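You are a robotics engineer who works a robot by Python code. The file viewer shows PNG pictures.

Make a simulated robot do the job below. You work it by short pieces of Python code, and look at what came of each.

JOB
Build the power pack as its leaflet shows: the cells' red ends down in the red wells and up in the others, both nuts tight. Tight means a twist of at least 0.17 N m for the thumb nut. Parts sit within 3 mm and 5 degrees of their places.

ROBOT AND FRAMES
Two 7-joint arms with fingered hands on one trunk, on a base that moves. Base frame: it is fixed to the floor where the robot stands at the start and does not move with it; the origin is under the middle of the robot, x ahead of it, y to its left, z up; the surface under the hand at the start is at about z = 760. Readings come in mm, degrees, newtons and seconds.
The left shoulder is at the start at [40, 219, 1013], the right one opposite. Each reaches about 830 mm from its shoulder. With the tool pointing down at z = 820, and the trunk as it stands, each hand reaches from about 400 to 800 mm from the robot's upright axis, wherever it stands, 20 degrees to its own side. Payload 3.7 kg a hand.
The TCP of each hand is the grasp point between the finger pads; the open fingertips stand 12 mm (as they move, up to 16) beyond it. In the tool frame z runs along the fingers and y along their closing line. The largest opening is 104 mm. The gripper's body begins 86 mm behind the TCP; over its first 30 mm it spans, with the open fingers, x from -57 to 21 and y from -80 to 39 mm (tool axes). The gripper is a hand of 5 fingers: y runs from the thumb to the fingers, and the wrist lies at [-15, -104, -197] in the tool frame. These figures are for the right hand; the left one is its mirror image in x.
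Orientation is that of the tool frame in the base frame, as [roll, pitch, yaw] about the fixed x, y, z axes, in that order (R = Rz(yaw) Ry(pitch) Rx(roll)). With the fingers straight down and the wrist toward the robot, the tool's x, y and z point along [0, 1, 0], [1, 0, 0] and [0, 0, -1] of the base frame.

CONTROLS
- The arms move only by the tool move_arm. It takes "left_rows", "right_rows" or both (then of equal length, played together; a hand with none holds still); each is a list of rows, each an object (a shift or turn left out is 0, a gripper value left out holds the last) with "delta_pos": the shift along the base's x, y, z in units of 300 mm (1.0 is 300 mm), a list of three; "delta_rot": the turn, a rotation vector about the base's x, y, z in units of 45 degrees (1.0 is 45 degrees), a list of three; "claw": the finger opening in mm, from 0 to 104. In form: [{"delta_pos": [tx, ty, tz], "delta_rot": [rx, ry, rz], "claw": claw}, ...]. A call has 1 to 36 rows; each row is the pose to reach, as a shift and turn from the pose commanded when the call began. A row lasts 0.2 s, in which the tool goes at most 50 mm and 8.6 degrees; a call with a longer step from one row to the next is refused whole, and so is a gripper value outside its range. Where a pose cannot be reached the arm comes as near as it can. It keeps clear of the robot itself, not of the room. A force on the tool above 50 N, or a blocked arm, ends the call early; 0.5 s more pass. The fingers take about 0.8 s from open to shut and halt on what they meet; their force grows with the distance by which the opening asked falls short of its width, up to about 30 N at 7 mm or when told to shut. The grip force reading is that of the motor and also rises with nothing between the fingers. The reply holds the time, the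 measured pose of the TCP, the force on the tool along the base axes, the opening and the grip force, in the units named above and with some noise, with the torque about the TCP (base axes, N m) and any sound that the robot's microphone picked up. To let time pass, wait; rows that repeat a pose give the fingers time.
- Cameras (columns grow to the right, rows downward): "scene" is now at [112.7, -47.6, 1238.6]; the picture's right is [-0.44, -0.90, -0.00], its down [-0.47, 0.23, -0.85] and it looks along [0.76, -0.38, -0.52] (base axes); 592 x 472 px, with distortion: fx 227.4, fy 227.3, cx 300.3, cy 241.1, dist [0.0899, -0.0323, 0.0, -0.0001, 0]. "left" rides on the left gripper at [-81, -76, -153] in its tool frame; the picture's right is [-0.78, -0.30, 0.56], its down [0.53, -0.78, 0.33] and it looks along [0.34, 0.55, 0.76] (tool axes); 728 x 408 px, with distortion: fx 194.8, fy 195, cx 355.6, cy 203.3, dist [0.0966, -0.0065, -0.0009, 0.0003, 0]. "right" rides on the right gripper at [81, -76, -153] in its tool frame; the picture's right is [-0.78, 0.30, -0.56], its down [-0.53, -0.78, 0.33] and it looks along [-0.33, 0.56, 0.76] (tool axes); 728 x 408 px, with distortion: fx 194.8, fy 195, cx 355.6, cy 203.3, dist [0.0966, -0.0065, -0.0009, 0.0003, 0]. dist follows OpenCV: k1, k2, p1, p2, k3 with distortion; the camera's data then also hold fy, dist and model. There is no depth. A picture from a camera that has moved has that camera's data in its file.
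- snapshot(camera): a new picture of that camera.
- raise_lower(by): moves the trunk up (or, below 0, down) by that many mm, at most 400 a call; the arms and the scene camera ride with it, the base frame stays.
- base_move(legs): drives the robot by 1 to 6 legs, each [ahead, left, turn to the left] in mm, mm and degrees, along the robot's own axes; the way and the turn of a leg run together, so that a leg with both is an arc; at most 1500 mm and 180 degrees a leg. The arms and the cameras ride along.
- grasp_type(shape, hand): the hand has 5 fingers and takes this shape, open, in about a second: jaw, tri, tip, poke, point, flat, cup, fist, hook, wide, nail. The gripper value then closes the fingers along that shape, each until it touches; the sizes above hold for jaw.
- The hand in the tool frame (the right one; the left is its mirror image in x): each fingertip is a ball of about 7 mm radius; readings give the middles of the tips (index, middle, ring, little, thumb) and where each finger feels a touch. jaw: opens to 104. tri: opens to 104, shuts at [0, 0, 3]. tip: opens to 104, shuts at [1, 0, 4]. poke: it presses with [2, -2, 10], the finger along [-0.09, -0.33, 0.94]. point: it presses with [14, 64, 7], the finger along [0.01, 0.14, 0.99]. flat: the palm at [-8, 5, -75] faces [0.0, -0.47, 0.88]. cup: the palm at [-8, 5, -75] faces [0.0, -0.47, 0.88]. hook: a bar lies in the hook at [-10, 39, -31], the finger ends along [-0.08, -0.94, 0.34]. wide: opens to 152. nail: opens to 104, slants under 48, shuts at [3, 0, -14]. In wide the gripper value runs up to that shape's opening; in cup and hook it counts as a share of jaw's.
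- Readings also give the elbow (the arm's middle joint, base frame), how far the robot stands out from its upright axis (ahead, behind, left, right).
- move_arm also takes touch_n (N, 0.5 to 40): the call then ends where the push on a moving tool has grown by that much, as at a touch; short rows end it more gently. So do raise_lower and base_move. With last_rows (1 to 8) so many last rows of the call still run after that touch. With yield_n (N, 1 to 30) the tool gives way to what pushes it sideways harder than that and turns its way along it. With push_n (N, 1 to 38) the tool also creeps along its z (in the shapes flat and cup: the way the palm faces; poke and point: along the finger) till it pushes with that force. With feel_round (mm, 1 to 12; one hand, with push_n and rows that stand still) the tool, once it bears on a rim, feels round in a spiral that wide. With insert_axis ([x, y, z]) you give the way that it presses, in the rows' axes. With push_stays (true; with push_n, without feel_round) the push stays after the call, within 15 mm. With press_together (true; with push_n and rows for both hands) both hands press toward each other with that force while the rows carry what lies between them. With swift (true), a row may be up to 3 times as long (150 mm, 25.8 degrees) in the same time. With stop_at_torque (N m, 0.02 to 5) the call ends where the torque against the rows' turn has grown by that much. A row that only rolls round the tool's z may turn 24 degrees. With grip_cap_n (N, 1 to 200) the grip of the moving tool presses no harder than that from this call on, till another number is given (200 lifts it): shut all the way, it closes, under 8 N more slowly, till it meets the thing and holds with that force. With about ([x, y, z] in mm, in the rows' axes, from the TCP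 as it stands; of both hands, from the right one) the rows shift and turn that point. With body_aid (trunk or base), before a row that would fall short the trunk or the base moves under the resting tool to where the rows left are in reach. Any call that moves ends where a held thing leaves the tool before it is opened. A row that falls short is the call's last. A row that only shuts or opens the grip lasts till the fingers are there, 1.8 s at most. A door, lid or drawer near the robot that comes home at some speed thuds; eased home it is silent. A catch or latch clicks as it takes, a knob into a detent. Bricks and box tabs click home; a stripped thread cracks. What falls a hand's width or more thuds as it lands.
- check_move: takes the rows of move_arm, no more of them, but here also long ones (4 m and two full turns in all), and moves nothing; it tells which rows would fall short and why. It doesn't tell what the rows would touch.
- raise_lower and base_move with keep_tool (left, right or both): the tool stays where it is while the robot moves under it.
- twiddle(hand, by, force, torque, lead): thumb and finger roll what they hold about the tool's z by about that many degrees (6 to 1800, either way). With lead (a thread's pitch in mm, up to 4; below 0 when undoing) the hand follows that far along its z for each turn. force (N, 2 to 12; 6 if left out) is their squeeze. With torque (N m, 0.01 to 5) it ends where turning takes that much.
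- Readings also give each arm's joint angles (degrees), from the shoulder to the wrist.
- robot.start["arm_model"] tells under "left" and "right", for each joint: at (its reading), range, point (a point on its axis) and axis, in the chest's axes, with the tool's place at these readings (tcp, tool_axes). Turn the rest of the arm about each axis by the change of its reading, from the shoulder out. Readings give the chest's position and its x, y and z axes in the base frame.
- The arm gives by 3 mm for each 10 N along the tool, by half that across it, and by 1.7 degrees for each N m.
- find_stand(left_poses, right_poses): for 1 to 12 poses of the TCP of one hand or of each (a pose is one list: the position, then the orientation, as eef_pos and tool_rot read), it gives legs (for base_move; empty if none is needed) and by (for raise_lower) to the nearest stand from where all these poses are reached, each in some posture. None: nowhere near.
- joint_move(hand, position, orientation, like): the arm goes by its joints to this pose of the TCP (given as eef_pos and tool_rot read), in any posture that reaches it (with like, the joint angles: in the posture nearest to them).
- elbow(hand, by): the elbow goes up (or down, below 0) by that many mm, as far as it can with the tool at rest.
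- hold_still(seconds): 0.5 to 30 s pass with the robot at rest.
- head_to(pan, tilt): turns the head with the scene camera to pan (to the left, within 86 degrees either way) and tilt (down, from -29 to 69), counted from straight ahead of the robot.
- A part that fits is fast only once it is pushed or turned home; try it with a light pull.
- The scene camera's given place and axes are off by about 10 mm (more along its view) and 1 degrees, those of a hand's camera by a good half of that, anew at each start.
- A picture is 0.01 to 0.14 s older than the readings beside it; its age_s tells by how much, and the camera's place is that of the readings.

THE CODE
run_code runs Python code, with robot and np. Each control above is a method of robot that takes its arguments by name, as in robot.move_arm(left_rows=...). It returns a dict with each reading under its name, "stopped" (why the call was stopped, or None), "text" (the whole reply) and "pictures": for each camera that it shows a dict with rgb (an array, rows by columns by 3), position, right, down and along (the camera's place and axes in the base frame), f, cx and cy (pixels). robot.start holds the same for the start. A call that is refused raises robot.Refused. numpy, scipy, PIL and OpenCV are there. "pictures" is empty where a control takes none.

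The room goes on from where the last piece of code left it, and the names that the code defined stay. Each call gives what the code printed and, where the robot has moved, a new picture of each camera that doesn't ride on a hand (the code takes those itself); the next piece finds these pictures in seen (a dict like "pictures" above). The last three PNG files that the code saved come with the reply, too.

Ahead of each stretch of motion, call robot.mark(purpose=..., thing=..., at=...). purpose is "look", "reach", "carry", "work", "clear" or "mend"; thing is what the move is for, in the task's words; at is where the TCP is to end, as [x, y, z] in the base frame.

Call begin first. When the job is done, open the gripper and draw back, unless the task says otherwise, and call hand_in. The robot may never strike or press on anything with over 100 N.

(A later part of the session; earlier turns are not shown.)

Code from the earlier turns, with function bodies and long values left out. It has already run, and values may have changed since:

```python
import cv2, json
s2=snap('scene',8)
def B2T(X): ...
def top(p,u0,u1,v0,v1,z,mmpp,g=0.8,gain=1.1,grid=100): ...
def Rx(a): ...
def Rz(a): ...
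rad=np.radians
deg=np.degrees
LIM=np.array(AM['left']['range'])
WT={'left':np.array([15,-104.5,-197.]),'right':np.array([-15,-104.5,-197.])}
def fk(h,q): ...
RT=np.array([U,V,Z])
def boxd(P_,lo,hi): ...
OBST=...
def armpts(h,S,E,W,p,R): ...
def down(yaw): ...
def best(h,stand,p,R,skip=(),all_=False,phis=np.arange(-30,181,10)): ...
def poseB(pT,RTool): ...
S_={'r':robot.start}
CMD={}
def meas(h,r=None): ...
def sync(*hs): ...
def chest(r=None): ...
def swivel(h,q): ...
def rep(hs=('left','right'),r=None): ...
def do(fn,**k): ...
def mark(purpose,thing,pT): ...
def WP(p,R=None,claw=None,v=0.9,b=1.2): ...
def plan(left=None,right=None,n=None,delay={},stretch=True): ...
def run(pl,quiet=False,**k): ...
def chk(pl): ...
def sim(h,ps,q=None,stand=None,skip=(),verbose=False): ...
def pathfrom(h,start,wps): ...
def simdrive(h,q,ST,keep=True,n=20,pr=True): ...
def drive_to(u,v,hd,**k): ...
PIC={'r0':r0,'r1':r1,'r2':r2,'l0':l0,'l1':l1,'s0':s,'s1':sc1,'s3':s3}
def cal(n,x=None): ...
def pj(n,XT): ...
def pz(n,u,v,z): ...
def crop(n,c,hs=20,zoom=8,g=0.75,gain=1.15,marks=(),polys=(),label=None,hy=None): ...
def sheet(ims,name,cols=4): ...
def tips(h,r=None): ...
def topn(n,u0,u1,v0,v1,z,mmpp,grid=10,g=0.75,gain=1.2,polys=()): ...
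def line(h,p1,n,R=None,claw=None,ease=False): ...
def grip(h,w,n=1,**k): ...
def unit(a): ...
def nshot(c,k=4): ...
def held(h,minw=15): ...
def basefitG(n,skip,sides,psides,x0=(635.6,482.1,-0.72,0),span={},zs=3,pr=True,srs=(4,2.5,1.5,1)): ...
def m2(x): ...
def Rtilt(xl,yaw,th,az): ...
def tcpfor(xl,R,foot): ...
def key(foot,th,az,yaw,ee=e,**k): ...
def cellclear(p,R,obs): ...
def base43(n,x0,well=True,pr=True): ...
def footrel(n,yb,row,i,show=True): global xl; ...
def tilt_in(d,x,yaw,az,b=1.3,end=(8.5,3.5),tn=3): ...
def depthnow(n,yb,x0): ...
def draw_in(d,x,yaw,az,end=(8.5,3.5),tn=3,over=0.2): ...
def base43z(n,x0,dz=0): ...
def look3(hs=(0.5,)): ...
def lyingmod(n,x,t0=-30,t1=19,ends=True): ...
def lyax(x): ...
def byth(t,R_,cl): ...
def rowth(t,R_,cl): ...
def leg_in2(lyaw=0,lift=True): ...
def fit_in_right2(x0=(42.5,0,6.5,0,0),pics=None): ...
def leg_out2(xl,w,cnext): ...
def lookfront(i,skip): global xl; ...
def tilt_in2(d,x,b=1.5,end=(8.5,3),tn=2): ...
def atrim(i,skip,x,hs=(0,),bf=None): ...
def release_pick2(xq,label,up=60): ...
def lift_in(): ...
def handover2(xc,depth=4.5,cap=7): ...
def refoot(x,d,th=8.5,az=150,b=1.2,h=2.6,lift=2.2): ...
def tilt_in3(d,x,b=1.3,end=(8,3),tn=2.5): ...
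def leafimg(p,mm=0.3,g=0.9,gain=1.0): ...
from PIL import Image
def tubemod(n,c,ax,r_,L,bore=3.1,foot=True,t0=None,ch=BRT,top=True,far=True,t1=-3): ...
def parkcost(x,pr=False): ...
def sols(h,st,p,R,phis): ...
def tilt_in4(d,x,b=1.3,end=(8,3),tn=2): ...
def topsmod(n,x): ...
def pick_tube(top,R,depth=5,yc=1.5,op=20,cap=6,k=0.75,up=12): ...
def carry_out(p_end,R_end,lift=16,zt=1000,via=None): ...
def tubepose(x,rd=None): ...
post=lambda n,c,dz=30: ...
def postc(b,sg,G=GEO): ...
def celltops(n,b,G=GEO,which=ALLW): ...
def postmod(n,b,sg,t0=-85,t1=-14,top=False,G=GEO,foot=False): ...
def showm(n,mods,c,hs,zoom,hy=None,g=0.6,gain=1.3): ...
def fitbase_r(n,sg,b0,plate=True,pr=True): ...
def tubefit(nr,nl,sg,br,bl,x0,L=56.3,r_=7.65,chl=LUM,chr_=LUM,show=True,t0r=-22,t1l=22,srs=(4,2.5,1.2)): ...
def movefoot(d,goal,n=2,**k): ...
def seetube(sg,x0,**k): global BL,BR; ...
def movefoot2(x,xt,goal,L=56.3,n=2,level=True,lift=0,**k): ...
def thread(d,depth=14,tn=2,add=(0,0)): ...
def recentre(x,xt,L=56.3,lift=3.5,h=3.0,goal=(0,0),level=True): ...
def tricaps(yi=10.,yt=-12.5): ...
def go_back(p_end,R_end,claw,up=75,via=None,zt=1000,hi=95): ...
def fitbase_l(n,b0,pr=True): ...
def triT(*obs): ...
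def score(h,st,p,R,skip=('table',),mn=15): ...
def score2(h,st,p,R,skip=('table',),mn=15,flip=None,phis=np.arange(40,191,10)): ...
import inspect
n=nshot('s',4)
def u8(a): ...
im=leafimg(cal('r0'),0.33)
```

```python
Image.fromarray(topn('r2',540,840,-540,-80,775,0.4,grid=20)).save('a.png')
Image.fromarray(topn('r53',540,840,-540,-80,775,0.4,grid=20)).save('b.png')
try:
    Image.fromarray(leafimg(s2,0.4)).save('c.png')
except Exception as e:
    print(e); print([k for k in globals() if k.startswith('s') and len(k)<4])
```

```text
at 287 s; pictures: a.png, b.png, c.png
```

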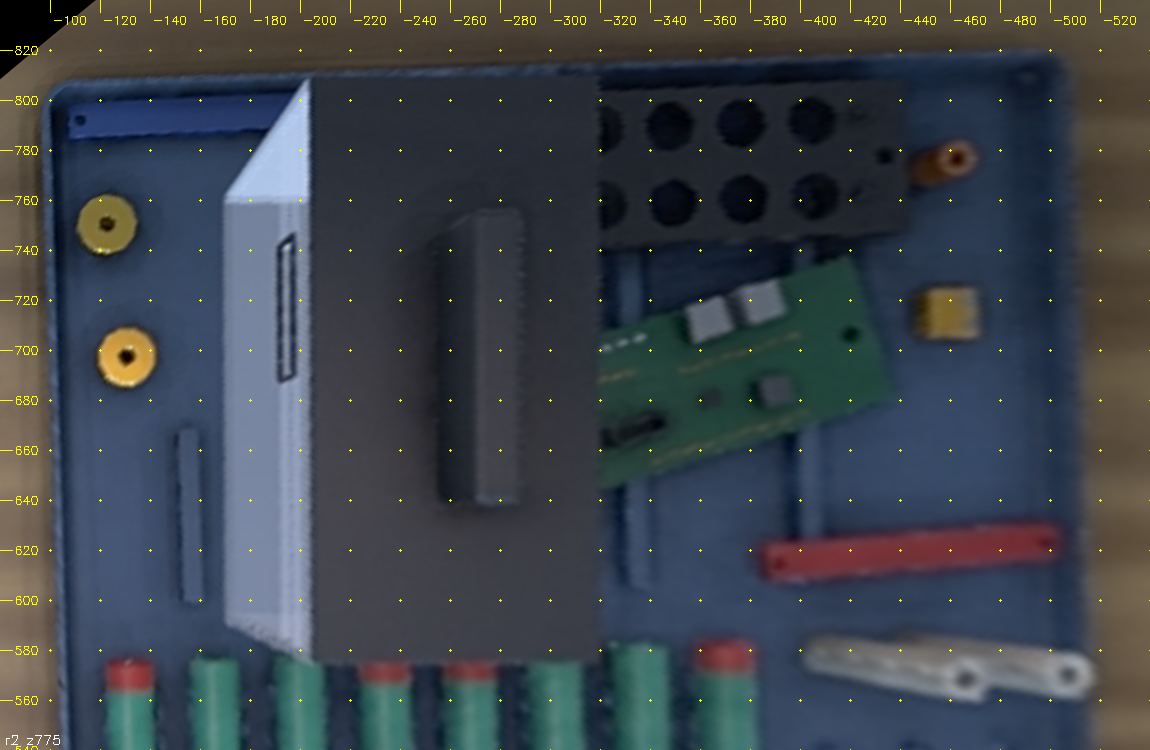

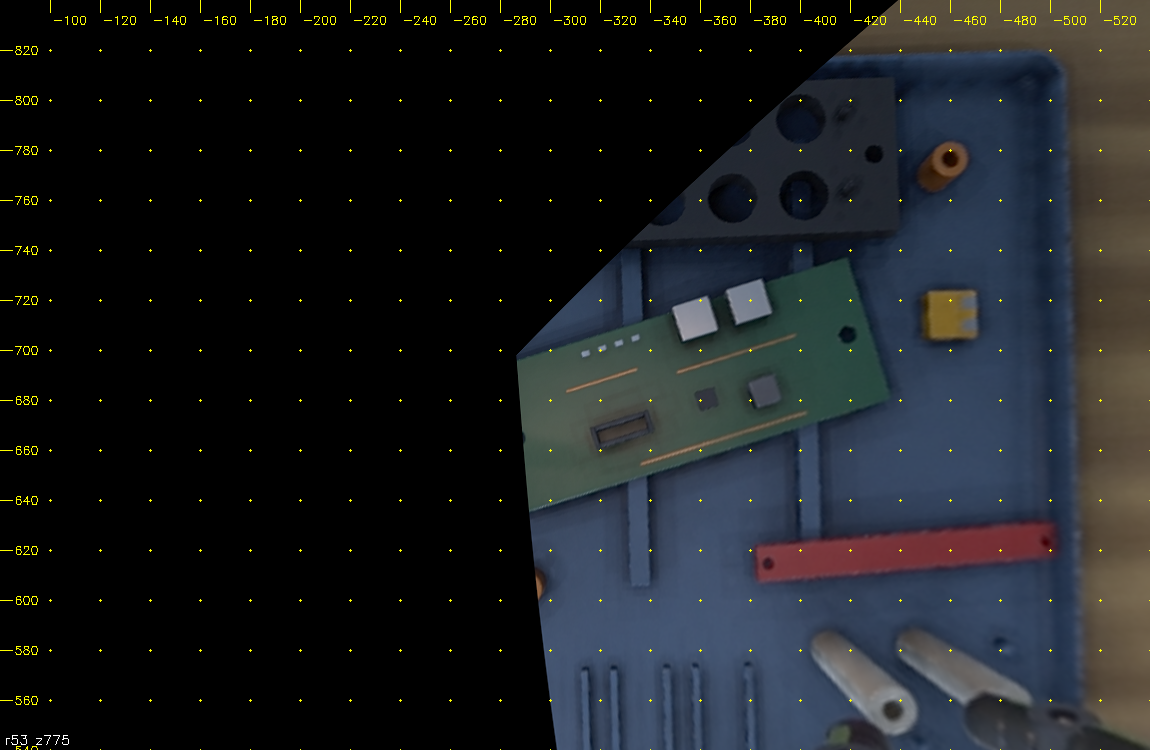

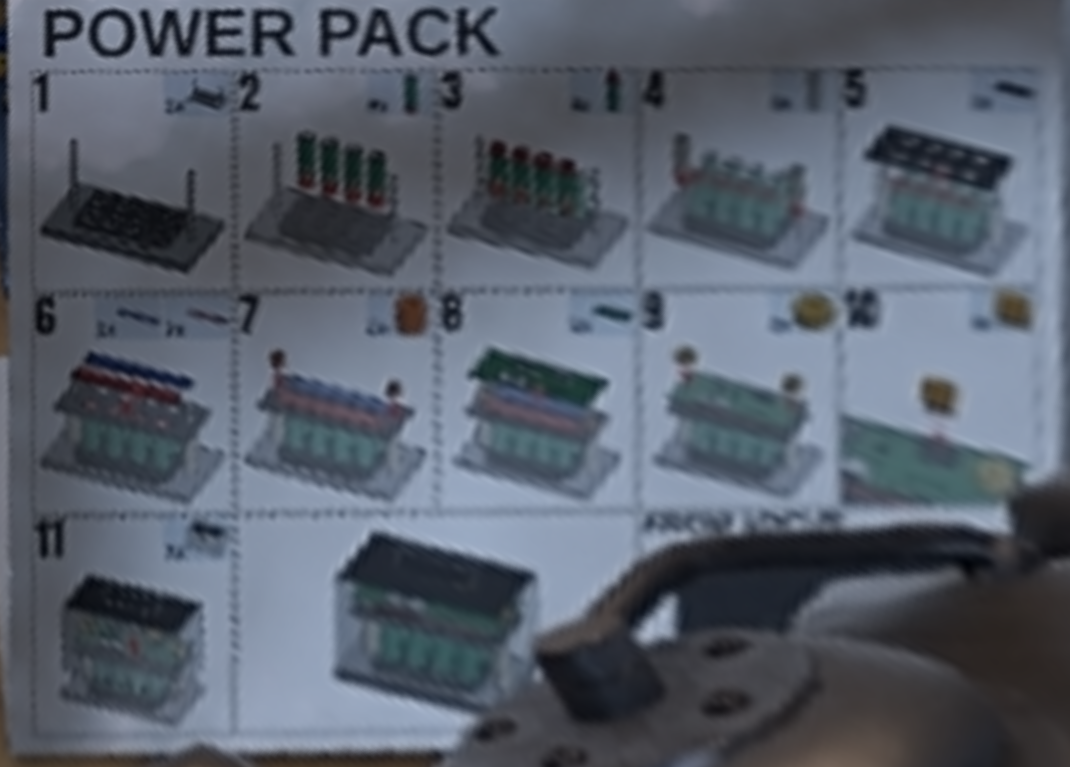

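```python
a_=np.array([419,-86,1025.]);b_=np.array([265,-86,760.]);ey=unit(b_-a_)
Xp=a_+ey*255+np.array([0,-335,0]);nrm=unit(np.cross(ey,[0,1,0]));nrm=nrm if nrm[0]<0 else -nrm
res=[]
for k in PIC:
    try:
        c=cal(k);cp=B2T(c['position']);d=Xp-cp;al=RT@np.array(c['along'])
        if d@al<=0: continue
        px=pj(k,Xp)[0];H,W=PIC[k]['rgb'].shape[:2]
        cosv=-(unit(d)@nrm)
        if 0<px[0]<W and 0<px[1]<H and cosv>0.1: res.append((k,round(np.linalg.norm(d)),round(cosv,2),np.round(px)))
    except Exception as e: pass
print(res)
ims=[]
for k,*_ in res[:12]:
    im=leafimg(cal(k),0.5)[330:,440:].copy();cv2.putText(im,k,(5,20),0,0.6,(255,255,0),1);ims.append(im)
sheet(ims,'a.png',3)
```

```text
[('s0', 630, np.float64(0.58), array([567., 415.]))]
at 287 s; pictures: a.png
```

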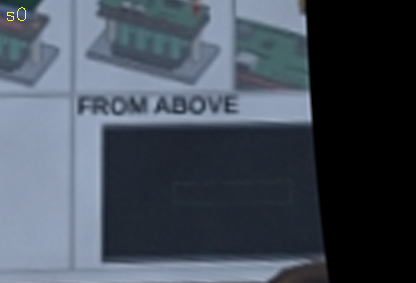

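```python
print(LIM, chest()[0])
```

```text
[[ -66.  170.]
 [ -23.  147.]
 [-147.  147.]
 [   2.  144.]
 [-164.  164.]
 [-115.  115.]
 [-172.  172.]] [ 125.   236.3 1224.4]
at 287 s; pictures: none, as the robot has not moved
```

```python
SK=('table','cover','handle')
def sc(st,p,R,h='right',skip=SK,flip=None):
    s=score2(h,st,p,R,skip=skip,flip=flip,phis=np.arange(30,200,10));return s
POS={'plate':((773,-352,770),down(2)),'plate180':((773,-352,770),down(182)),'blue':((790,-171,759),down(2)),'red4':((617,-430,765),down(4)),'red184':((617,-430,765),down(184)),
'sp1':((598,-290,768),down(0)),'sp2':((776,-461,768),down(-40)),'pcb195':((685,-355,768),down(195)),'pcb15':((685,-355,768),down(15)),'nut':((750,-122,768),down(0)),
'fuse':((715,-458,764),Rx(rad(-40))@down(0)),'cov-90':((680,-217,882),down(-90)),'cov90':((680,-217,882),down(90)),
'B0':((636,482,830),down(0)),'Bb':((651,482,835),down(0)),'B180':((636,482,850),down(180)),'pL':((636,552,840),down(30)),'pR':((636,412,840),down(0)),'park':((775,370,880),down(0)),'parkhi':((775,370,960),down(0))}
print('%-18s'%'',' '.join('%8s'%k for k in POS))
for st in [(125,236,28.6),(155,110,30),(155,110,42),(155,110,50),(160,130,35),(160,130,42),(160,150,35),(160,150,42),(160,170,30),(160,170,38),(140,140,38),(160,90,45),(160,90,55)]:
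    print('%-18s'%str(st),' '.join('%8s'%('%.0f/%d%s'%(s[0],s[1],'f' if s[3] is not None and s[3][5]>0 else '') if s[3] is not None else '-') for s in [sc(st+(1225,),*POS[k]) for k in POS]))
```

```text
plate plate180     blue     red4   red184      sp1      sp2   pcb195    pcb15      nut     fuse   cov-90    cov90       B0       Bb     B180       pL       pR     park   parkhi
(125, 236, 28.6)          -        -   25/130        -        -    3/190        -        -        -   35/130        -   38/120  30/130f    31/80    31/80        -    27/80   37/100    33/80  33/110f
(155, 110, 30)      33/140f        -   25/130   12/190  20/130f   8/180f   34/150    16/90   27/160   44/120   30/150   22/110  21/170f        -        -        -        -    21/80    28/90    31/90
(155, 110, 42)        9/110        -   18/110 -14/130f   22/120  11/190f  34/180f  16/110f   23/190   44/140   42/180  32/150f  34/180f    23/80    24/80        -    18/80   33/100    32/80   32/100
(155, 110, 50)        6/110        -  20/170f -13/130f     8/30   -23/90   25/190   16/140    5/120   27/150   -7/110  30/150f  36/190f   35/100   36/100        -    33/80   30/100    32/90  33/100f
(160, 130, 35)       33/160        -   25/120  -20/120        -  11/190f   34/150    16/90  37/180f   45/130   25/160  29/150f  29/170f    17/80    17/80        -    10/80   30/100    33/70    32/90
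(160, 130, 42)       25/180        -   25/150 -14/130f        -  11/190f   33/190   16/100    3/120   31/150   14/180  32/150f  36/180f    28/80    28/80        -    24/80   32/100    33/90  32/110f
(160, 150, 35)      33/150f        -   25/120  -19/120        -  10/190f   23/150        -   39/180   45/130   40/170  33/140f  36/170f    22/80    22/80        -    17/80   33/100    32/70    33/90
(160, 150, 42)       33/180        -   25/150  -16/120        -   4/190f   22/140        -    2/120   34/150   27/190  34/140f  39/170f    31/90    32/90        -    29/80   31/100    33/80   32/100
(160, 170, 30)      33/150f        -   25/130    8/190        -   9/190f        -        -   10/170   36/120   30/160  34/140f  35/120f    19/80    19/80        -    14/80   31/100    33/60    32/90
(160, 170, 38)      33/160f        -   25/140  -16/120        -   9/190f        -        -   20/190   39/140   35/180  36/140f  40/170f    30/90    30/90        -    27/80   31/100    32/80   32/110
(140, 140, 38)      33/150f        -   25/120  -19/120        -   9/190f   17/140        -   -4/110   40/130   38/170  35/140f  38/170f    24/80    24/80        -    19/80   35/100    32/70  33/110f
(160, 90, 45)        33/180        -   25/150 -14/130f  31/160f   8/190f   29/180  16/130f    4/120   35/140   -7/110  29/150f  33/180f    23/80    24/80        -    17/80   33/100    33/80   32/100
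(160, 90, 55)        11/110        -  22/180f   -25/90  25/190f   -23/90    7/110  16/110f   4/130f   20/160    1/120  27/150f  35/190f   34/100   35/100        -    37/90   30/110    32/90   32/100
at 287 s; pictures: none, as the robot has not moved
```

```python
def sols2(st,p,R,h='right',phis=np.arange(-180,180,15),mn=0,skip=SK):
    for c_,ph,q_,m_ in best(h,st,p,R,skip,all_=True,phis=phis):
        if c_[0]>mn: print('   phi',ph,np.round(q_).astype(int).tolist(),'%.0f %s%d'%c_,'m %.0f'%m_)
st=(158,115,38,1225)
for k in ['plate','red4','red184','sp1','pcb195']:
    print(k);sols2(st,*POS[k])
```

```text
plate
   phi -120 [69, 55, 146, 60, -53, -55, -111] 82 wall15 m 1
   phi -120 [69, 55, 146, 60, 127, 55, 69] 82 wall15 m 1
   phi -105 [62, 50, 139, 60, -43, -61, -105] 82 wall15 m 8
   phi -105 [62, 50, 139, 60, 137, 61, 75] 82 wall15 m 8
   phi -90 [55, 44, 131, 60, -34, -66, -98] 81 leaf2 m 16
   phi -90 [55, 44, 131, 60, 146, 66, 82] 81 leaf2 m 16
   phi -75 [47, 40, 123, 60, -24, -70, -91] 61 leaf2 m 24
   phi -75 [47, 40, 123, 60, 156, 70, 89] 61 leaf2 m 8
   phi -60 [39, 37, 115, 60, -13, -72, -83] 40 leaf2 m 32
   phi -45 [30, 34, 107, 60, -3, -73, -75] 19 leaf2 m 40
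   phi 105 [-49, 62, 26, 60, 102, -23, -23] 26 leaf5 m 17
   phi 105 [-49, 62, 26, 60, -78, 23, 157] 26 leaf5 m 15
   phi 120 [-56, 69, 19, 60, 124, -16, -32] 58 leaf5 m 10
   phi 120 [-56, 69, 19, 60, -56, 16, 148] 58 leaf5 m 10
   phi 135 [-63, 76, 12, 60, -16, 11, 120] 82 wall15 m 3
red4
   phi -75 [32, 50, 145, 67, -25, -86, -111] 46 leaf3 m 2
   phi -75 [32, 50, 145, 67, 155, 86, 69] 46 leaf3 m 2
   phi -60 [25, 44, 138, 67, -13, -89, -103] 18 leaf3 m 9
red184
   phi -180 [30, 73, -121, 24, 153, -80, 144] 76 rwall16 m 11
   phi -180 [30, 73, -121, 24, -27, 80, -36] 76 rwall16 m 22
   phi -165 [37, 71, -143, 24, -12, 79, -39] 76 rwall16 m 4
   phi -90 [37, 58, 143, 24, -116, -86, 128] 69 leaf2 m 4
   phi -90 [37, 58, 143, 24, 64, 86, -52] 69 leaf2 m 4
   phi -75 [34, 55, 132, 24, -101, -89, 127] 62 leaf2 m 15
   phi -75 [34, 55, 132, 24, 79, 89, -53] 62 leaf2 m 15
   phi -60 [30, 54, 120, 24, -87, -92, 126] 54 leaf3 m 22
   phi -60 [30, 54, 120, 24, 93, 92, -54] 54 leaf3 m 22
   phi -45 [25, 52, 109, 24, -72, -95, 127] 46 leaf3 m 20
   phi -45 [25, 52, 109, 24, 108, 95, -53] 46 leaf3 m 20
   phi -30 [21, 52, 98, 24, -57, -98, 128] 39 leaf3 m 17
   phi -30 [21, 52, 98, 24, 123, 98, -52] 39 leaf3 m 17
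   phi -15 [16, 52, 87, 24, -42, -100, 130] 32 leaf3 m 15
   phi -15 [16, 52, 87, 24, 138, 100, -50] 32 leaf3 m 15
   phi 0 [11, 52, 76, 24, -27, -102, 133] 28 leaf3 m 13
   phi 0 [11, 52, 76, 24, 153, 102, -47] 28 leaf3 m 11
   phi 15 [7, 53, 65, 24, -12, -103, 136] 25 leaf3 m 12
   phi 30 [2, 55, 54, 24, 4, -103, 139] 25 leaf5 m 12
   phi 45 [-1, 57, 42, 24, 19, -103, 142] 23 leaf5 m 12
   phi 45 [-1, 57, 42, 24, -161, 103, -38] 23 leaf5 m 3
   phi 60 [-5, 59, 30, 24, 34, -101, 145] 25 leaf5 m 14
   phi 60 [-5, 59, 30, 24, -146, 101, -35] 25 leaf5 m 14
   phi 75 [-7, 62, 17, 24, 50, -99, 148] 30 leaf5 m 16
   phi 75 [-7, 62, 17, 24, -130, 99, -32] 30 leaf5 m 16
   phi 90 [-8, 64, 4, 24, 64, -96, 150] 37 leaf5 m 19
   phi 90 [-8, 64, 4, 24, -116, 96, -30] 37 leaf5 m 19
   phi 105 [-8, 67, -12, 24, 79, -93, 151] 47 leaf5 m 21
   phi 105 [-8, 67, -12, 24, -101, 93, -29] 47 leaf5 m 22
   phi 120 [-5, 70, -29, 24, 94, -90, 151] 57 leaf5 m 21
   phi 120 [-5, 70, -29, 24, -86, 90, -29] 57 leaf5 m 22
   phi 135 [1, 72, -49, 24, 109, -87, 150] 68 leaf5 m 22
   phi 135 [1, 72, -49, 24, -71, 87, -30] 68 leaf5 m 22
   phi 150 [10, 74, -72, 24, 123, -84, 149] 76 rwall16 m 22
   phi 150 [10, 74, -72, 24, -57, 84, -31] 76 rwall16 m 22
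   phi 165 [20, 74, -97, 24, 138, -82, 147] 76 rwall16 m 22
   phi 165 [20, 74, -97, 24, -42, 82, -33] 76 rwall16 m 22
sp1
   phi -180 [32, 101, -122, 103, 125, 39, -4] 30 leaf10 m 25
   phi -165 [148, 80, 111, 103, 127, 49, 6] 42 leaf11 m 22
   phi -165 [-32, 100, -69, 103, 127, 49, 6] 42 leaf11 m 34
   phi -150 [108, 73, 140, 103, -50, -58, -165] 46 leaf11 m 7
   phi -150 [108, 73, 140, 103, 130, 58, 15] 46 leaf11 m 7
   phi -105 [68, 45, 145, 103, -33, -83, -136] 46 leaf12 m 2
   phi -105 [68, 45, 145, 103, 147, 83, 44] 46 leaf12 m 2
   phi -90 [59, 36, 141, 103, -25, -88, -125] 46 leaf12 m 6
   phi -90 [59, 36, 141, 103, 155, 88, 55] 46 leaf12 m 6
   phi -75 [50, 28, 136, 103, -16, -93, -114] 46 leaf12 m 11
   phi -60 [41, 20, 129, 103, -6, -95, -102] 39 leaf2 m 18
   phi -45 [32, 13, 122, 103, 4, -95, -90] 21 leaf2 m 20
   phi 165 [64, 109, -143, 103, -53, -29, 163] 17 leaf10 m 4
   phi 165 [64, 109, -143, 103, 127, 29, -17] 17 leaf10 m 4
pcb195
   phi -105 [57, 48, 137, 33, -130, -80, 126] 48 wall12 m 10
   phi -105 [57, 48, 137, 33, 50, 80, -54] 48 wall12 m 10
   phi -90 [53, 46, 126, 33, -115, -84, 124] 48 wall12 m 21
   phi -90 [53, 46, 126, 33, 65, 84, -56] 48 wall12 m 21
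   phi -75 [48, 44, 115, 33, -101, -88, 123] 48 wall12 m 27
   phi -75 [48, 44, 115, 33, 79, 88, -57] 48 wall12 m 27
   phi -60 [43, 42, 104, 33, -86, -93, 122] 48 wall12 m 22
   phi -60 [43, 42, 104, 33, 94, 93, -58] 48 wall12 m 22
   phi -45 [37, 42, 93, 33, -72, -97, 123] 48 wall12 m 18
   phi -45 [37, 42, 93, 33, 108, 97, -57] 48 wall12 m 18
   phi -30 [32, 42, 82, 33, -57, -101, 125] 42 leaf2 m 14
   phi -30 [32, 42, 82, 33, 123, 101, -55] 42 leaf2 m 14
   phi -15 [27, 43, 71, 33, -42, -104, 128] 35 leaf3 m 11
   phi -15 [27, 43, 71, 33, 138, 104, -52] 35 leaf3 m 11
   phi 0 [22, 44, 61, 33, -27, -107, 132] 28 leaf3 m 8
   phi 0 [22, 44, 61, 33, 153, 107, -48] 28 leaf3 m 8
   phi 15 [17, 47, 49, 33, -11, -108, 136] 25 leaf3 m 7
   phi 30 [13, 50, 38, 33, 4, -108, 141] 24 leaf3 m 7
   phi 45 [9, 53, 26, 33, 20, -107, 145] 28 leaf3 m 8
   phi 45 [9, 53, 26, 33, -160, 107, -35] 28 leaf3 m 4
   phi 60 [7, 57, 14, 33, 36, -105, 149] 35 leaf3 m 10
   phi 60 [7, 57, 14, 33, -144, 105, -31] 35 leaf3 m 10
   phi 75 [6, 61, 0, 33, 51, -102, 152] 45 leaf3 m 13
   phi 75 [6, 61, 0, 33, -129, 102, -28] 45 leaf3 m 13
   phi 90 [7, 65, -15, 33, 65, -99, 155] 48 wall12 m 16
   phi 90 [7, 65, -15, 33, -115, 99, -25] 48 wall12 m 16
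   phi 105 [11, 69, -33, 33, 80, -95, 156] 48 wall12 m 16
   phi 105 [11, 69, -33, 33, -100, 95, -24] 48 wall12 m 20
   phi 120 [19, 72, -56, 33, 94, -90, 156] 48 wall12 m 16
   phi 120 [19, 72, -56, 33, -86, 90, -24] 48 wall12 m 25
   phi 135 [32, 73, -82, 33, 109, -86, 155] 48 wall12 m 17
   phi 135 [32, 73, -82, 33, -71, 86, -25] 48 wall12 m 29
   phi 150 [45, 73, -109, 33, 123, -82, 153] 48 wall12 m 19
   phi 150 [45, 73, -109, 33, -57, 82, -27] 48 wall12 m 31
   phi 165 [56, 70, -134, 33, 138, -79, 151] 48 wall12 m 13
   phi 165 [56, 70, -134, 33, -42, 79, -29] 48 wall12 m 13
at 287 s; pictures: none, as the robot has not moved
```

```python
print(S_['r']['text'])
r=robot.find_stand(right_poses=[poseB((773,-352,770),down(2)),poseB((617,-430,765),down(184)),poseB((685,-355,768),down(195)),poseB((651,482,835),down(0)),poseB((776,-461,768),down(-40))])
print(r['text'][:700] if isinstance(r,dict) else r)
```

```text
time_s: 286.7
left_eef_pos: [843.9, 385.9, 874.8]
left_tool_rot: [138.6, 7.3, 44.6]
left_force: [-0.2, 0.1, -0.3]
left_mean force: [0.1, -0.06, 0.07]
left_ft_torque: [0.05, 0.0, -0.01]
left_width: 19.3
left_grasp_force: 0.1
left_shape: tip
left_fingertips: [[0.5, 18.0, 4.6], [8.7, -3.9, -47.2], [25.0, -7.3, -54.6], [37.5, -7.5, -62.1], [0.5, -18.2, 3.3]]
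left_joint angles: [44.5, 30.8, -44.9, 47.3, 138.6, -43.7, -90.8]
left_elbow: [428.4, 543.7, 1036.8]
right_eef_pos: [747.1, 103.5, 826.2]
right_tool_rot: [-179.9, -0.4, 59.2]
right_force: [0.1, -0.3, -0.2]
right_mean force: [0.45, 0.34, -0.13]
right_ft_torque: [0.0, 0.01, -0.04]
right_width: 20.2
right_grasp_force: 0.0
right_shape: tri
right_fingertips: [[8.5, 18.1, 4.1], [-9.1, 17.0, 4.3], [-24.9, -6.3, -56.2], [-35.7, -7.7, -62.8], [0.0, -18.3, 3.9]]
right_joint angles: [60.0, 19.5, -85.5, 85.5, 26.0, -90.2, 104.0]
right_elbow: [535.2, -125.8, 1073.1]
right joints allow a turn about the tool's z of: [80.0, -80.0]
trunk travel left (down, up): [-462.0, 9.0]
robot x, y, heading: [210.7, 158.2, 3.9]
stands out: [687.0, 295.0, 446.0, 370.0]
chest position: [212.6, 162.1, 1224.4]
chest axes: [[0.9978, 0.066, -0.0032], [-0.066, 0.9978, -0.0008], [0.0031, 0.001, 1.0]]
head pan, tilt: [-22.0, 51.9]
legs: None
by: None
at 287 s; pictures: scene
```

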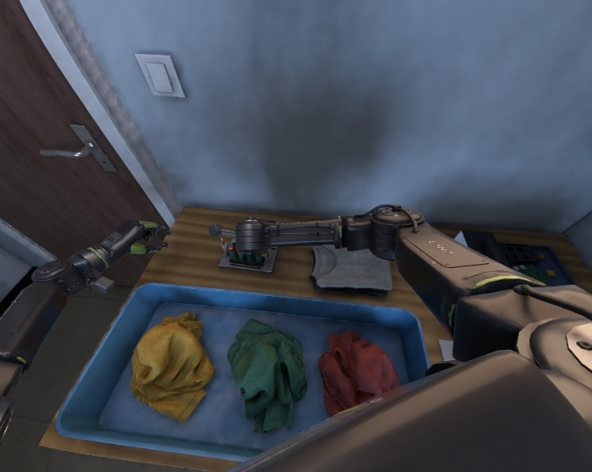

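```python
def fs(keys,left=None):
    k={'right_poses':[poseB(*POS[x]) for x in keys]}
    if left: k['left_poses']=left
    r=robot.find_stand(**k)
    if r['legs'] is None: print(keys,None);return
    x,y,h=210.7,158.2,3.9
    if 'robot x, y, heading' in S_['r']: x,y,h=S_['r']['robot x, y, heading']
    out=[]
    for a,l,t in r['legs']:
        d=Rz(rad(h+t/2))@np.array([a,l,0.]);d*= (np.sin(rad(t/2))/rad(t/2) if abs(t)>1 else 1);x+=d[0];y+=d[1];h+=t
        out.append((np.round(B2T(np.array([x,y,0]))[:2]).tolist(),round(h+24.8,1)))
    print(keys,r['legs'],r['by'],out)
for ks in [['plate','B0'],['red184'],['red184','B0'],['pcb195','B0'],['pcb195'],['sp2','B0'],['plate','pcb195','B0'],['red4','B0'],['fuse','B0']]: fs(ks)
```

```text
['plate', 'B0'] [[-75.0, -75.0, 0.0], [0.0, 0.0, 15.0]] -100.0 [([95.0, 130.0], 28.7), ([95.0, 130.0], 43.7)]
['red184'] [[-75.0, -225.0, 0.0]] -100.0 [([167.0, -1.0], 28.7)]
['red184', 'B0'] None
['pcb195', 'B0'] None
['pcb195'] [[-75.0, -225.0, 0.0]] -100.0 [([167.0, -1.0], 28.7)]
['sp2', 'B0'] None
['plate', 'pcb195', 'B0'] None
['red4', 'B0'] [] -200.0 []
['fuse', 'B0'] [] -200.0 []
at 287 s; pictures: scene
```

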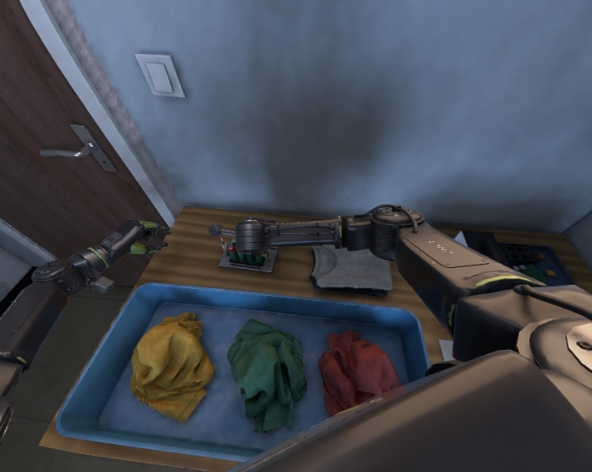

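```python
def probe(a,l,t,q4=32):
    x,y,h=S_['r']['robot x, y, heading'];d=Rz(rad(h))@np.array([a,l,0.]);c=B2T(np.array([x,y,0])+d);C=np.array([c[0]+1,c[1]+3,1224.4]);Rch=Rz(rad(h+24.8+t))
    P_={}
    for hh in ('left','right'):
        P_[hh]=[]
        for q in ([75,10,0,q4,0,0,0],[0,80,0,q4,0,0,0],[-45,20,0,q4,0,0,0],[140,20,0,q4,0,0,0],[-10,10,0,q4,0,0,0]):
            p,R,*_=fk(hh,q);P_[hh].append(poseB(C+Rch@p,Rch@R))
    r=robot.find_stand(left_poses=P_['left'],right_poses=P_['right'])
    print((a,l,t),np.round(C[:2]),'hd %.0f'%(h+24.8+t),'->',r['legs'],r['by'])
for s in [(0,-75,0),(0,-75,15),(0,-75,30),(0,-150,0),(0,-150,15),(75,0,0),(75,0,15),(-75,-150,15),(-75,-150,30),(-75,-225,15),(75,-75,0),(150,0,0),(300,0,0)]: probe(*s)
```

```text
(0, -75, 0) [162. 169.] hd 29 -> None None
(0, -75, 15) [162. 169.] hd 44 -> None None
(0, -75, 30) [162. 169.] hd 59 -> None None
(0, -150, 0) [198. 103.] hd 29 -> None None
(0, -150, 15) [198. 103.] hd 44 -> None None
(75, 0, 0) [192. 271.] hd 29 -> None None
(75, 0, 15) [192. 271.] hd 44 -> None None
(-75, -150, 15) [132.  67.] hd 44 -> None None
(-75, -150, 30) [132.  67.] hd 59 -> None None
(-75, -225, 15) [168.   2.] hd 44 -> None None
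(75, -75, 0) [228. 205.] hd 29 -> None None
(150, 0, 0) [257. 307.] hd 29 -> None None
(300, 0, 0) [389. 379.] hd 29 -> None None
at 287 s; pictures: scene
```

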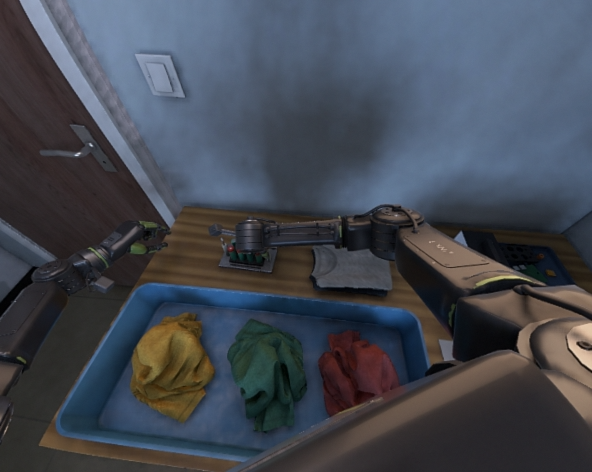

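```python
def probe(a,l,t,q4=45,qs=([75,10,0],[0,80,0],[40,45,0])):
    x,y,h=S_['r']['robot x, y, heading'];d=Rz(rad(h))@np.array([a,l,0.]);c=B2T(np.array([x,y,0])+d);C=np.array([c[0]+1,c[1]+3,1224.4]);Rch=Rz(rad(h+24.8+t))
    P_={}
    for hh in ('left','right'):
        P_[hh]=[]
        for q in qs:
            p,R,*_=fk(hh,list(q)+[q4,0,10,0]);P_[hh].append(poseB(C+Rch@p,Rch@R))
    r=robot.find_stand(left_poses=P_['left'],right_poses=P_['right'])
    print((a,l,t),np.round(C[:2]),'hd %.0f'%(h+24.8+t),'->',r['legs'],r['by'])
for s in [(0,0,0),(-75,0,0),(-75,-75,15),(0,-75,0),(0,-75,15),(0,-75,30),(0,-150,0),(0,-150,15),(75,0,0),(75,0,15),(-75,-150,15),(-75,-225,15),(150,0,0),(300,0,0)]: probe(*s)
```

```text
(0, 0, 0) [126. 235.] hd 29 -> [[75.0, 0.0, 0.0], [0.0, 0.0, -15.0]] 0.0
(-75, 0, 0) [ 60. 199.] hd 29 -> [[75.0, 0.0, 0.0], [0.0, 0.0, -15.0]] 0.0
(-75, -75, 15) [ 96. 133.] hd 44 -> [[0.0, -75.0, 0.0]] 0.0
(0, -75, 0) [162. 169.] hd 29 -> None None
(0, -75, 15) [162. 169.] hd 44 -> None None
(0, -75, 30) [162. 169.] hd 59 -> None None
(0, -150, 0) [198. 103.] hd 29 -> None None
(0, -150, 15) [198. 103.] hd 44 -> None None
(75, 0, 0) [192. 271.] hd 29 -> None None
(75, 0, 15) [192. 271.] hd 44 -> None None
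(-75, -150, 15) [132.  67.] hd 44 -> None None
(-75, -225, 15) [168.   2.] hd 44 -> None None
(150, 0, 0) [257. 307.] hd 29 -> None None
(300, 0, 0) [389. 379.] hd 29 -> None None
at 287 s; pictures: scene
```

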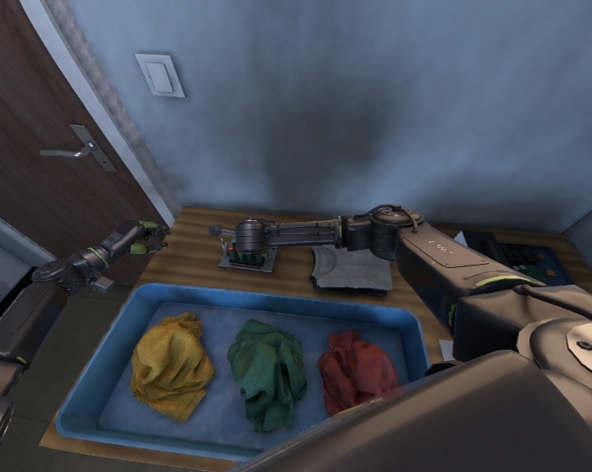

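```python
for s in [(0,0,0),(0,0,15),(0,-75,0),(0,-75,15),(0,-75,30),(0,-150,0),(0,-150,15),(75,0,0),(75,0,15),(-75,-150,15),(-75,-225,15),(150,0,0),(150,0,-30),(225,-75,-30),(300,0,0),(-150,0,0),(-150,0,30)]: probe(*s,q4=62,qs=([60,0,0],[-10,75,0],[30,45,0]))
```

```text
(0, 0, 0) [126. 235.] hd 29 -> [[75.0, 0.0, 0.0], [0.0, 0.0, -15.0]] 0.0
(0, 0, 15) [126. 235.] hd 44 -> [[75.0, 75.0, 0.0]] 0.0
(0, -75, 0) [162. 169.] hd 29 -> [[0.0, -75.0, 0.0]] 0.0
(0, -75, 15) [162. 169.] hd 44 -> None None
(0, -75, 30) [162. 169.] hd 59 -> None None
(0, -150, 0) [198. 103.] hd 29 -> None None
(0, -150, 15) [198. 103.] hd 44 -> None None
(75, 0, 0) [192. 271.] hd 29 -> None None
(75, 0, 15) [192. 271.] hd 44 -> None None
(-75, -150, 15) [132.  67.] hd 44 -> [[0.0, -75.0, 0.0]] 0.0
(-75, -225, 15) [168.   2.] hd 44 -> None None
(150, 0, 0) [257. 307.] hd 29 -> None None
(150, 0, -30) [257. 307.] hd -1 -> None None
(225, -75, -30) [359. 277.] hd -1 -> None None
(300, 0, 0) [389. 379.] hd 29 -> None None
(-150, 0, 0) [ -6. 163.] hd 29 -> [] -100.0
(-150, 0, 30) [ -6. 163.] hd 59 -> [[0.0, 75.0, 0.0], [0.0, 0.0, 15.0]] -100.0
at 287 s; pictures: scene
```

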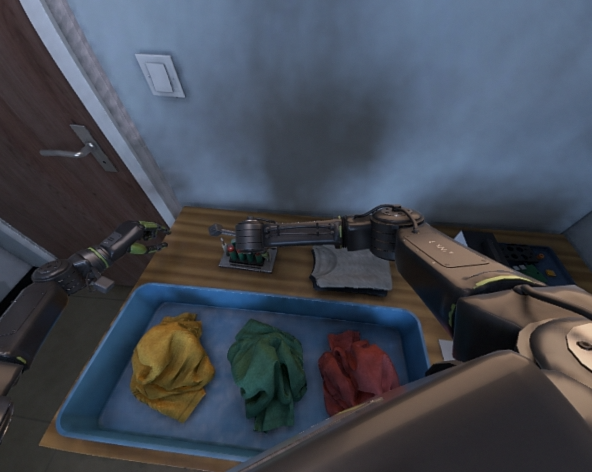

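```python
QS=([60,0,0],[-10,75,0],[30,45,0],[-35,20,0])
def probe2(a,l,t,q4=62,qs=QS,z=1224.4):
    x,y,h=S_['r']['robot x, y, heading'];d=Rz(rad(h))@np.array([a,l,0.]);c=B2T(np.array([x,y,0])+d);C=np.array([c[0]+0,c[1]+4,z]);Rch=Rz(rad(h+24.8+t))
    P_={}
    for hh in ('left','right'):
        P_[hh]=[]
        for q in qs:
            p,R,*_=fk(hh,[q[0]-(q4-62)/2*(1 if q[1]<50 else 0)]+list(q[1:])+[q4,0,10,0]);P_[hh].append(poseB(C+Rch@p,Rch@R))
    r=robot.find_stand(left_poses=P_['left'],right_poses=P_['right']);o=None
    if r['legs'] is not None:
        x1,y1,h1=x,y,h
        for a1,l1,t1 in r['legs']:
            d=Rz(rad(h1+t1/2))@np.array([a1,l1,0.]);x1+=d[0];y1+=d[1];h1+=t1
        o=(np.round(B2T(np.array([x1,y1,0]))[:2]).tolist(),round(h1+24.8))
    print((a,l,t),q4,np.round(c[:2]),'hd %.0f'%(h+24.8+t),'->',o,r['by'])
for q4 in (50,62,75,88):
    probe2(-75,-75,15,q4);probe2(0,0,15,q4);probe2(-75,-150,15,q4);probe2(0,-75,15,q4);probe2(75,75,15,q4);probe2(75,150,15,q4)
```

```text
(-75, -75, 15) 50 [ 95. 130.] hd 44 -> ([125.0, 232.0], 29) -200.0
(0, 0, 15) 50 [125. 232.] hd 44 -> ([125.0, 232.0], 44) 0.0
(-75, -150, 15) 50 [131.  64.] hd 44 -> ([131.0, 64.0], 44) 0.0
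(0, -75, 15) 50 [161. 166.] hd 44 -> None None
(75, 75, 15) 50 [155. 334.] hd 44 -> None None
(75, 150, 15) 50 [119. 400.] hd 44 -> ([119.0, 400.0], 44) 0.0
(-75, -75, 15) 62 [ 95. 130.] hd 44 -> ([125.0, 232.0], 29) -100.0
(0, 0, 15) 62 [125. 232.] hd 44 -> ([89.0, 298.0], 44) -100.0
(-75, -150, 15) 62 [131.  64.] hd 44 -> ([95.0, 130.0], 44) -100.0
(0, -75, 15) 62 [161. 166.] hd 44 -> None None
(75, 75, 15) 62 [155. 334.] hd 44 -> None None
(75, 150, 15) 62 [119. 400.] hd 44 -> ([83.0, 465.0], 44) -100.0
(-75, -75, 15) 75 [ 95. 130.] hd 44 -> ([125.0, 232.0], 29) -100.0
(0, 0, 15) 75 [125. 232.] hd 44 -> ([89.0, 298.0], 44) -100.0
(-75, -150, 15) 75 [131.  64.] hd 44 -> ([125.0, 232.0], 29) -100.0
(0, -75, 15) 75 [161. 166.] hd 44 -> ([125.0, 232.0], 44) 0.0
(75, 75, 15) 75 [155. 334.] hd 44 -> ([119.0, 400.0], 44) 0.0
(75, 150, 15) 75 [119. 400.] hd 44 -> ([83.0, 465.0], 44) -100.0
(-75, -75, 15) 88 [ 95. 130.] hd 44 -> ([125.0, 232.0], 29) 0.0
(0, 0, 15) 88 [125. 232.] hd 44 -> ([125.0, 232.0], 44) 0.0
(-75, -150, 15) 88 [131.  64.] hd 44 -> ([161.0, 166.0], 29) 0.0
(0, -75, 15) 88 [161. 166.] hd 44 -> ([125.0, 232.0], 44) 0.0
(75, 75, 15) 88 [155. 334.] hd 44 -> ([119.0, 400.0], 44) 0.0
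(75, 150, 15) 88 [119. 400.] hd 44 -> ([119.0, 400.0], 44) 0.0
at 287 s; pictures: scene
```

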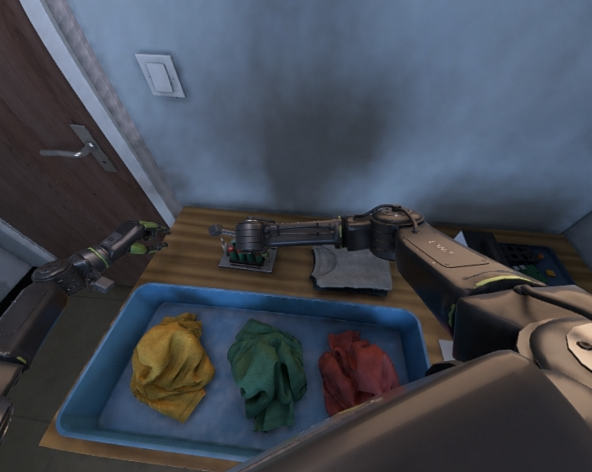

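```python
for s in [(150,225,15),(225,375,15),(-150,-300,15),(-75,-225,0),(150,150,0),(75,0,0),(225,300,0),(0,-150,0),(-75,-75,30),(75,150,30),(0,0,30),(-75,-150,30),(0,75,30),(75,0,-15),(0,-150,-15),(150,75,-15),(75,-75,-15)]: probe2(*s,50)
```

```text
(150, 225, 15) 50 [148. 501.] hd 44 -> None None
(225, 375, 15) 50 [142. 669.] hd 44 -> None None
(-150, -300, 15) 50 [ 137. -103.] hd 44 -> None None
(-75, -225, 0) 50 [167.  -1.] hd 29 -> ([167.0, -1.0], 29) 0.0
(150, 150, 0) 50 [184. 436.] hd 29 -> None None
(75, 0, 0) 50 [191. 268.] hd 29 -> None None
(225, 300, 0) 50 [178. 603.] hd 29 -> None None
(0, -150, 0) 50 [197. 100.] hd 29 -> None None
(-75, -75, 30) 50 [ 95. 130.] hd 59 -> ([95.0, 130.0], 59) 0.0
(75, 150, 30) 50 [119. 400.] hd 59 -> None None
(0, 0, 30) 50 [125. 232.] hd 59 -> None None
(-75, -150, 30) 50 [131.  64.] hd 59 -> None None
(0, 75, 30) 50 [ 89. 298.] hd 59 -> ([89.0, 298.0], 59) 0.0
(75, 0, -15) 50 [191. 268.] hd 14 -> ([191.0, 268.0], 14) 0.0
(0, -150, -15) 50 [197. 100.] hd 14 -> ([197.0, 100.0], 14) 0.0
(150, 75, -15) 50 [220. 370.] hd 14 -> None None
(75, -75, -15) 50 [227. 202.] hd 14 -> None None
at 287 s; pictures: scene
```

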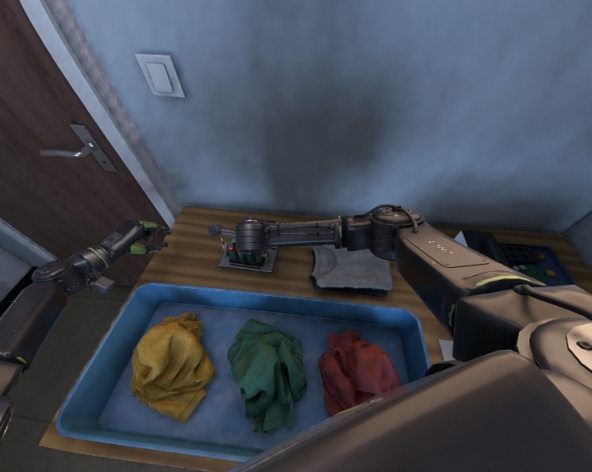

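```python
KS=['plate','blue','red184','sp2','pcb195','nut','fuse','cov-90','B0','Bb','pL','park']
print('%-18s'%'',' '.join('%8s'%k for k in KS))
for hd in (34,38,42,46):
  for v in (70,90,110,130):
    st=(round(201-2.25*(hd-13.7)),v,hd)
    print('%-18s'%str(st),' '.join('%8s'%('%.0f/%d'%(s[0],s[1]) if s[3] is not None else '-') for s in [sc(st+(1225,),*POS[k],flip=False) for k in KS]))
```

```text
plate     blue   red184      sp2   pcb195      nut     fuse   cov-90       B0       Bb       pL     park
(155, 70, 34)        19/120   25/120   13/160   34/140   10/150   45/120   33/150   18/110        -        -        -    24/90
(155, 90, 34)        33/150   25/130   17/160   34/140   14/150   45/120   26/160   17/120        -        -        -    30/90
(155, 110, 34)       22/150   25/120   22/160   34/150   16/150   44/120   37/160   22/110     8/80     8/80        -   32/100
(155, 130, 34)       19/120   25/130        -   33/150    15/60   41/120   35/160   23/110    15/80    15/80     8/80    33/60
(146, 70, 38)        13/110   25/130   15/160   34/150   12/150   45/120   20/160   19/110        -        -        -    32/90
(146, 90, 38)        12/120   25/120   20/170   34/150   16/150   45/120   11/160   21/110     8/80     7/80        -    32/80
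(146, 110, 38)       33/160   25/130    12/30   34/150    16/90   45/130   40/170   23/110    16/80    16/80     7/80    33/80
(146, 130, 38)       30/160   25/120        -   29/150        -   45/130   40/170   24/120    22/80    22/80    16/80   33/110
(137, 70, 42)        18/170   25/120   20/170   34/160   16/160   45/130   14/170   21/110     6/80        -        -    33/50
(137, 90, 42)        11/110   25/130   22/160   34/160   16/140   45/130    6/170   22/110    17/80    17/80        -    33/40
(137, 110, 42)       33/170   25/130        -   33/150   16/170   19/110   28/180   23/110    23/80    23/80    17/80    33/80
(137, 130, 42)       33/170   25/140        -   20/140        -   45/140   40/180   26/120    28/80    28/80    23/80    32/90
(128, 70, 46)         9/180   25/140   21/160   34/180   16/160   18/110   45/180   22/110    18/80    17/80        -    33/70
(128, 90, 46)         9/110   18/110        -   30/190    16/90   45/140   16/180   23/110    25/80    25/80    17/80    33/70
(128, 110, 46)       33/180   25/150        -   27/150        -   34/150   28/190   25/120    30/80    30/80    25/80    33/70
(128, 130, 46)       33/180   19/150        -        -        -   34/150   27/190   28/120    34/90    35/90    31/80    33/70
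at 287 s; pictures: none, as the robot has not moved
```

```python
S2=(146,105,38,1224.5);C2=np.array([146,105,1224.5]);R2=Rz(rad(38))
CAMT={'left':(np.array([-81,-76,-153.]),np.array([[-0.78,-0.30,0.56],[0.53,-0.78,0.33],[0.34,0.55,0.76]])),'right':(np.array([81,-76,-153.]),np.array([[-0.78,0.30,-0.56],[-0.53,-0.78,0.33],[-0.33,0.56,0.76]]))}
def campx(h,p,R,X):
    c,A=CAMT[h];Y=((np.atleast_2d(X)-p)@R-c)@A.T;x=Y[:,:2]/Y[:,2:];r2=(x**2).sum(1,keepdims=True)
    return x*(1+0.0966*r2-0.0065*r2**2)*195+[355.6,203.3],Y[:,2]
def rvol(p,R):
    W=p+R@WT['right'];S=C2+R2@[39.5,-219.2,0];E=(S+W)/2+[60,-30,20]
    pts,rr=armpts('right',S,E,W,p,R);return np.r_[pts,[p]],np.r_[rr,45]
RV=[rvol(np.array(p,float),R) for p,R in [((636,482,830),down(0)),((636,482,900),down(0)),((636,552,840),down(30)),((636,552,840),down(60)),((621,482,835),down(0))]]
RVp=np.concatenate([a for a,b in RV]);RVr=np.concatenate([b for a,b in RV])
KEY=np.array([[636,552,865],[636,412,865],[590,570,771],[590,394,771],[682,570,771],[606,402,890],[666,562,890.]])
def evalL(q,pr=False):
    p,R,S,E,W=fk('left',q);pts,rr=armpts('left',S,E,W,p,R);pts=np.r_[pts,[p]];rr=np.r_[rr,35];pts=C2+pts@R2.T;p=C2+R2@p;R=R2@R
    cam=p+R@CAMT['left'][0];px,dz=campx('left',p,R,KEY)
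    cl=min((boxd(pts,*OBST[k])-rr).min() for k in ('bin','table'));cb=(boxd(pts,[585,390,760],[690,575,900])-rr).min()
    cr=(np.linalg.norm(pts[:,None]-RVp[None],axis=2)-rr[:,None]-RVr[None]).min()
    m=min((q-LIM[:,0]).min(),(LIM[:,1]-q).min());d=cam-[636,482,850];el=deg(np.arctan2(d[2],np.hypot(*d[:2])));az=deg(np.arctan2(d[1],d[0]))
    edge=min(px[:,0].min()-60,668-px[:,0].max(),px[:,1].min()-35,373-px[:,1].max()) if dz.min()>0 else -300
    hp=p+np.array([[0,0,0],[0,15,-30],[0,-25,-30],[0,-35,-70],[0,25,-70],[20,10,-50]])@R.T;u1=(hp-cam)/np.linalg.norm(hp-cam,axis=1)[:,None];u2=(KEY-cam)/np.linalg.norm(KEY-cam,axis=1)[:,None];occ=deg(np.arccos((u1@u2.T).max()))
    cost=np.linalg.norm(d)+3*max(0,el-18)+1.0*max(0,az-135)+5*(max(0,25-cl)+max(0,25-cb)+max(0,35-cr)+max(0,22-m)+max(0,-edge)+max(0,10-occ))
    if pr: print(np.round(q).astype(int).tolist(),'tcp',p,'cam',cam,'d %.0f el %.0f az %.0f bin %.0f base %.0f right %.0f m %.0f edge %.0f occ %.0f'%(np.linalg.norm(d),el,az,cl,cb,cr,m,edge,occ),'phi %.0f'%swivel('left',q));return p,R
    return cost
from scipy.optimize import minimize
qL=np.array(S_['r']['left_joint angles']);evalL(qL,True)
for w in (0.05,0.3):
    o=minimize(lambda q:evalL(q)+w*np.linalg.norm(q-qL),qL,method='Powell',options=dict(maxfev=6000));o=minimize(lambda q:evalL(q)+w*np.linalg.norm(q-qL),o.x,method='Nelder-Mead',options=dict(maxfev=6000,adaptive=True));PK=evalL(o.x,True);qPK=o.x
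```

```text
[44, 31, -45, 47, 139, -44, -91] tcp [541.8 645.7 876.5] cam [372.7 605.3 950.8] d 308 el 19 az 155 bin 11 base 48 right 57 m 25 edge 49 occ 19 phi 59
[46, 29, -45, 48, 136, -41, -103] tcp [566.7 647.2 887.9] cam [391.7 598.  939.7] d 285 el 18 az 155 bin 25 base 39 right 35 m 28 edge 0 occ 23 phi 57
[45, 28, -41, 47, 133, -43, -103] tcp [566.7 648.1 888.7] cam [390.8 599.8 938.4] d 286 el 18 az 154 bin 25 base 40 right 36 m 31 edge 0 occ 23 phi 53
at 287 s; pictures: none, as the robot has not moved
```

```python
qPK=np.array([46,29,-45,48,135,-41,-101.]);evalL(qPK,True);simdrive('left',qPK,S2,keep=False)
C,Rch=chest()
def ride(p,R): 
    C,Rch=chest();Rr=R2@Rz(-np.arctan2(Rch[1,0],Rch[0,0]));return C2+Rr@(p-C),Rr@R
up=plan(right=[WP(CMD['right'][0]+[0,0,75],v=0.6,b=0.4),WP((640,330,985),down(-18))])['right']
q0=sim('right',up);st0=ride(*up[-1][:2]);print(st0[0],deg(np.arctan2(st0[1][1,1],st0[1][0,1])))
def seq(q,start,legs,stand=S2,skip=('table','cover','handle'),verbose=False):
    for nm,w in legs:
        ps=pathfrom('right',start,w);print('%-8s'%nm,end='');q=sim('right',ps,q,stand,skip,verbose);start=ps[-1][:2]
    return q,start
toplate=[WP((700,0,1010),down(-25)),WP((765,-335,950),down(2)),WP((773,-352,770),down(2))]
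tobase=[WP((765,-350,950),down(2)),WP((700,0,1010),down(-15)),WP((640,400,960),down(0)),WP((636,482,880),down(0)),WP((636,482,830),down(0))]
q1,s1=seq(q0,st0,[('plate',toplate),('base',tobase)],verbose=3)
```

```text
[46, 29, -45, 48, 135, -41, -101] tcp [563.3 647.4 883.2] cam [389.7 598.  939.5] d 287 el 18 az 155 bin 22 base 41 right 38 m 29 edge -1 occ 23 phi 57
 drive left clr 22 bin14 end [  46.   29.  -45.   48.  135.  -41. -101.] phi 57 E [ 124.   545.3 1037.8] tcp [563.3 647.4 883.2]
 sim right 7 rows: clr 96 bin14 @0 lim 1@5 err 0.0 dq 6 end [73, 32, -77, 107, 42, -113, 109] phi 76
[638.7 281.7 985.1] -8.584346434097608
plate       0 [641.3 269.7 986.2] [  72   34  -76  109   42 -114  110] phi 76 118 leaf1 err 0.0
    3 [666.9 152.2 996.5] [  72   55  -75  123   47 -112  112] phi 81 118 leaf1 err 0.0
    6 [ 695.1   22.1 1006.5] [  70   80  -73  130   50 -102  106] phi 88 128 shelf5 err 0.0
    9 [ 720.9 -107.8  990.7] [ 65 107 -78 127  50 -70  87] phi 102 36 shelf5 err 0.0
    12 [ 746.  -236.9  967.6] [ 61 119 -87 109  63 -36  55] phi 115 -1 shelf5 err 0.0
    15 [ 767.  -338.9  902.1] [  69  113 -107   82  107  -19   -3] phi 124 32 shelf5 err 0.0
    18 [ 772.5 -350.8  782.2] [  80   95 -141   68  123    0   -6] phi 147 82 wall15 err 7.9
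 sim right 20 rows: clr -5 shelf5 @13 lim 1@0 err 11.4 dq 25 end [77, 92, -142, 66, 141, 0, -21] phi 151
base        0 [ 772.5 -351.9  781.8] [  76   94 -141   67   87    6   33] phi 152 85 wall15 err 6.3
    3 [ 767.2 -350.2  899. ] [ 23 110 -86  79  22  11 102] phi 152 12 shelf5 err 0.0
    6 [ 747.4 -255.3  966.2] [  9 126 -69 105  25  -5 112] phi 154 38 shelf5 err 0.0
    9 [ 723.9 -128.5  988. ] [ -3 132 -46 125  39 -28 119] phi 151 83 shelf5 err 0.0
    12 [ 700.7   -1.2 1005.6] [-20 137 -12 131  57 -48 127] phi 146 149 shelf5 err 0.0
    15 [680.9 127.3 994.1] [-42 145  18 125  67 -59 133] phi 142 176 wall15 err 0.0
    18 [661.7 255.7 978. ] [-61 147  43 113  66 -64 127] phi 127 181 leaf0 err 10.7
    21 [643.1 383.1 957.4] [-66 147  43 103  55 -31 128] phi 127 175 leaf0 err 68.6
    24 [636.3 476.8 871.8] [-66 147  37  99  38 -14 145] phi 132 157 wall15 err 201.6
 sim right 27 rows: clr 12 shelf5 @4 lim 0@19 err 233.5 dq 54 end [-66, 147, 36, 99, 36, -14, 145] phi 133
at 287 s; pictures: none, as the robot has not moved
```

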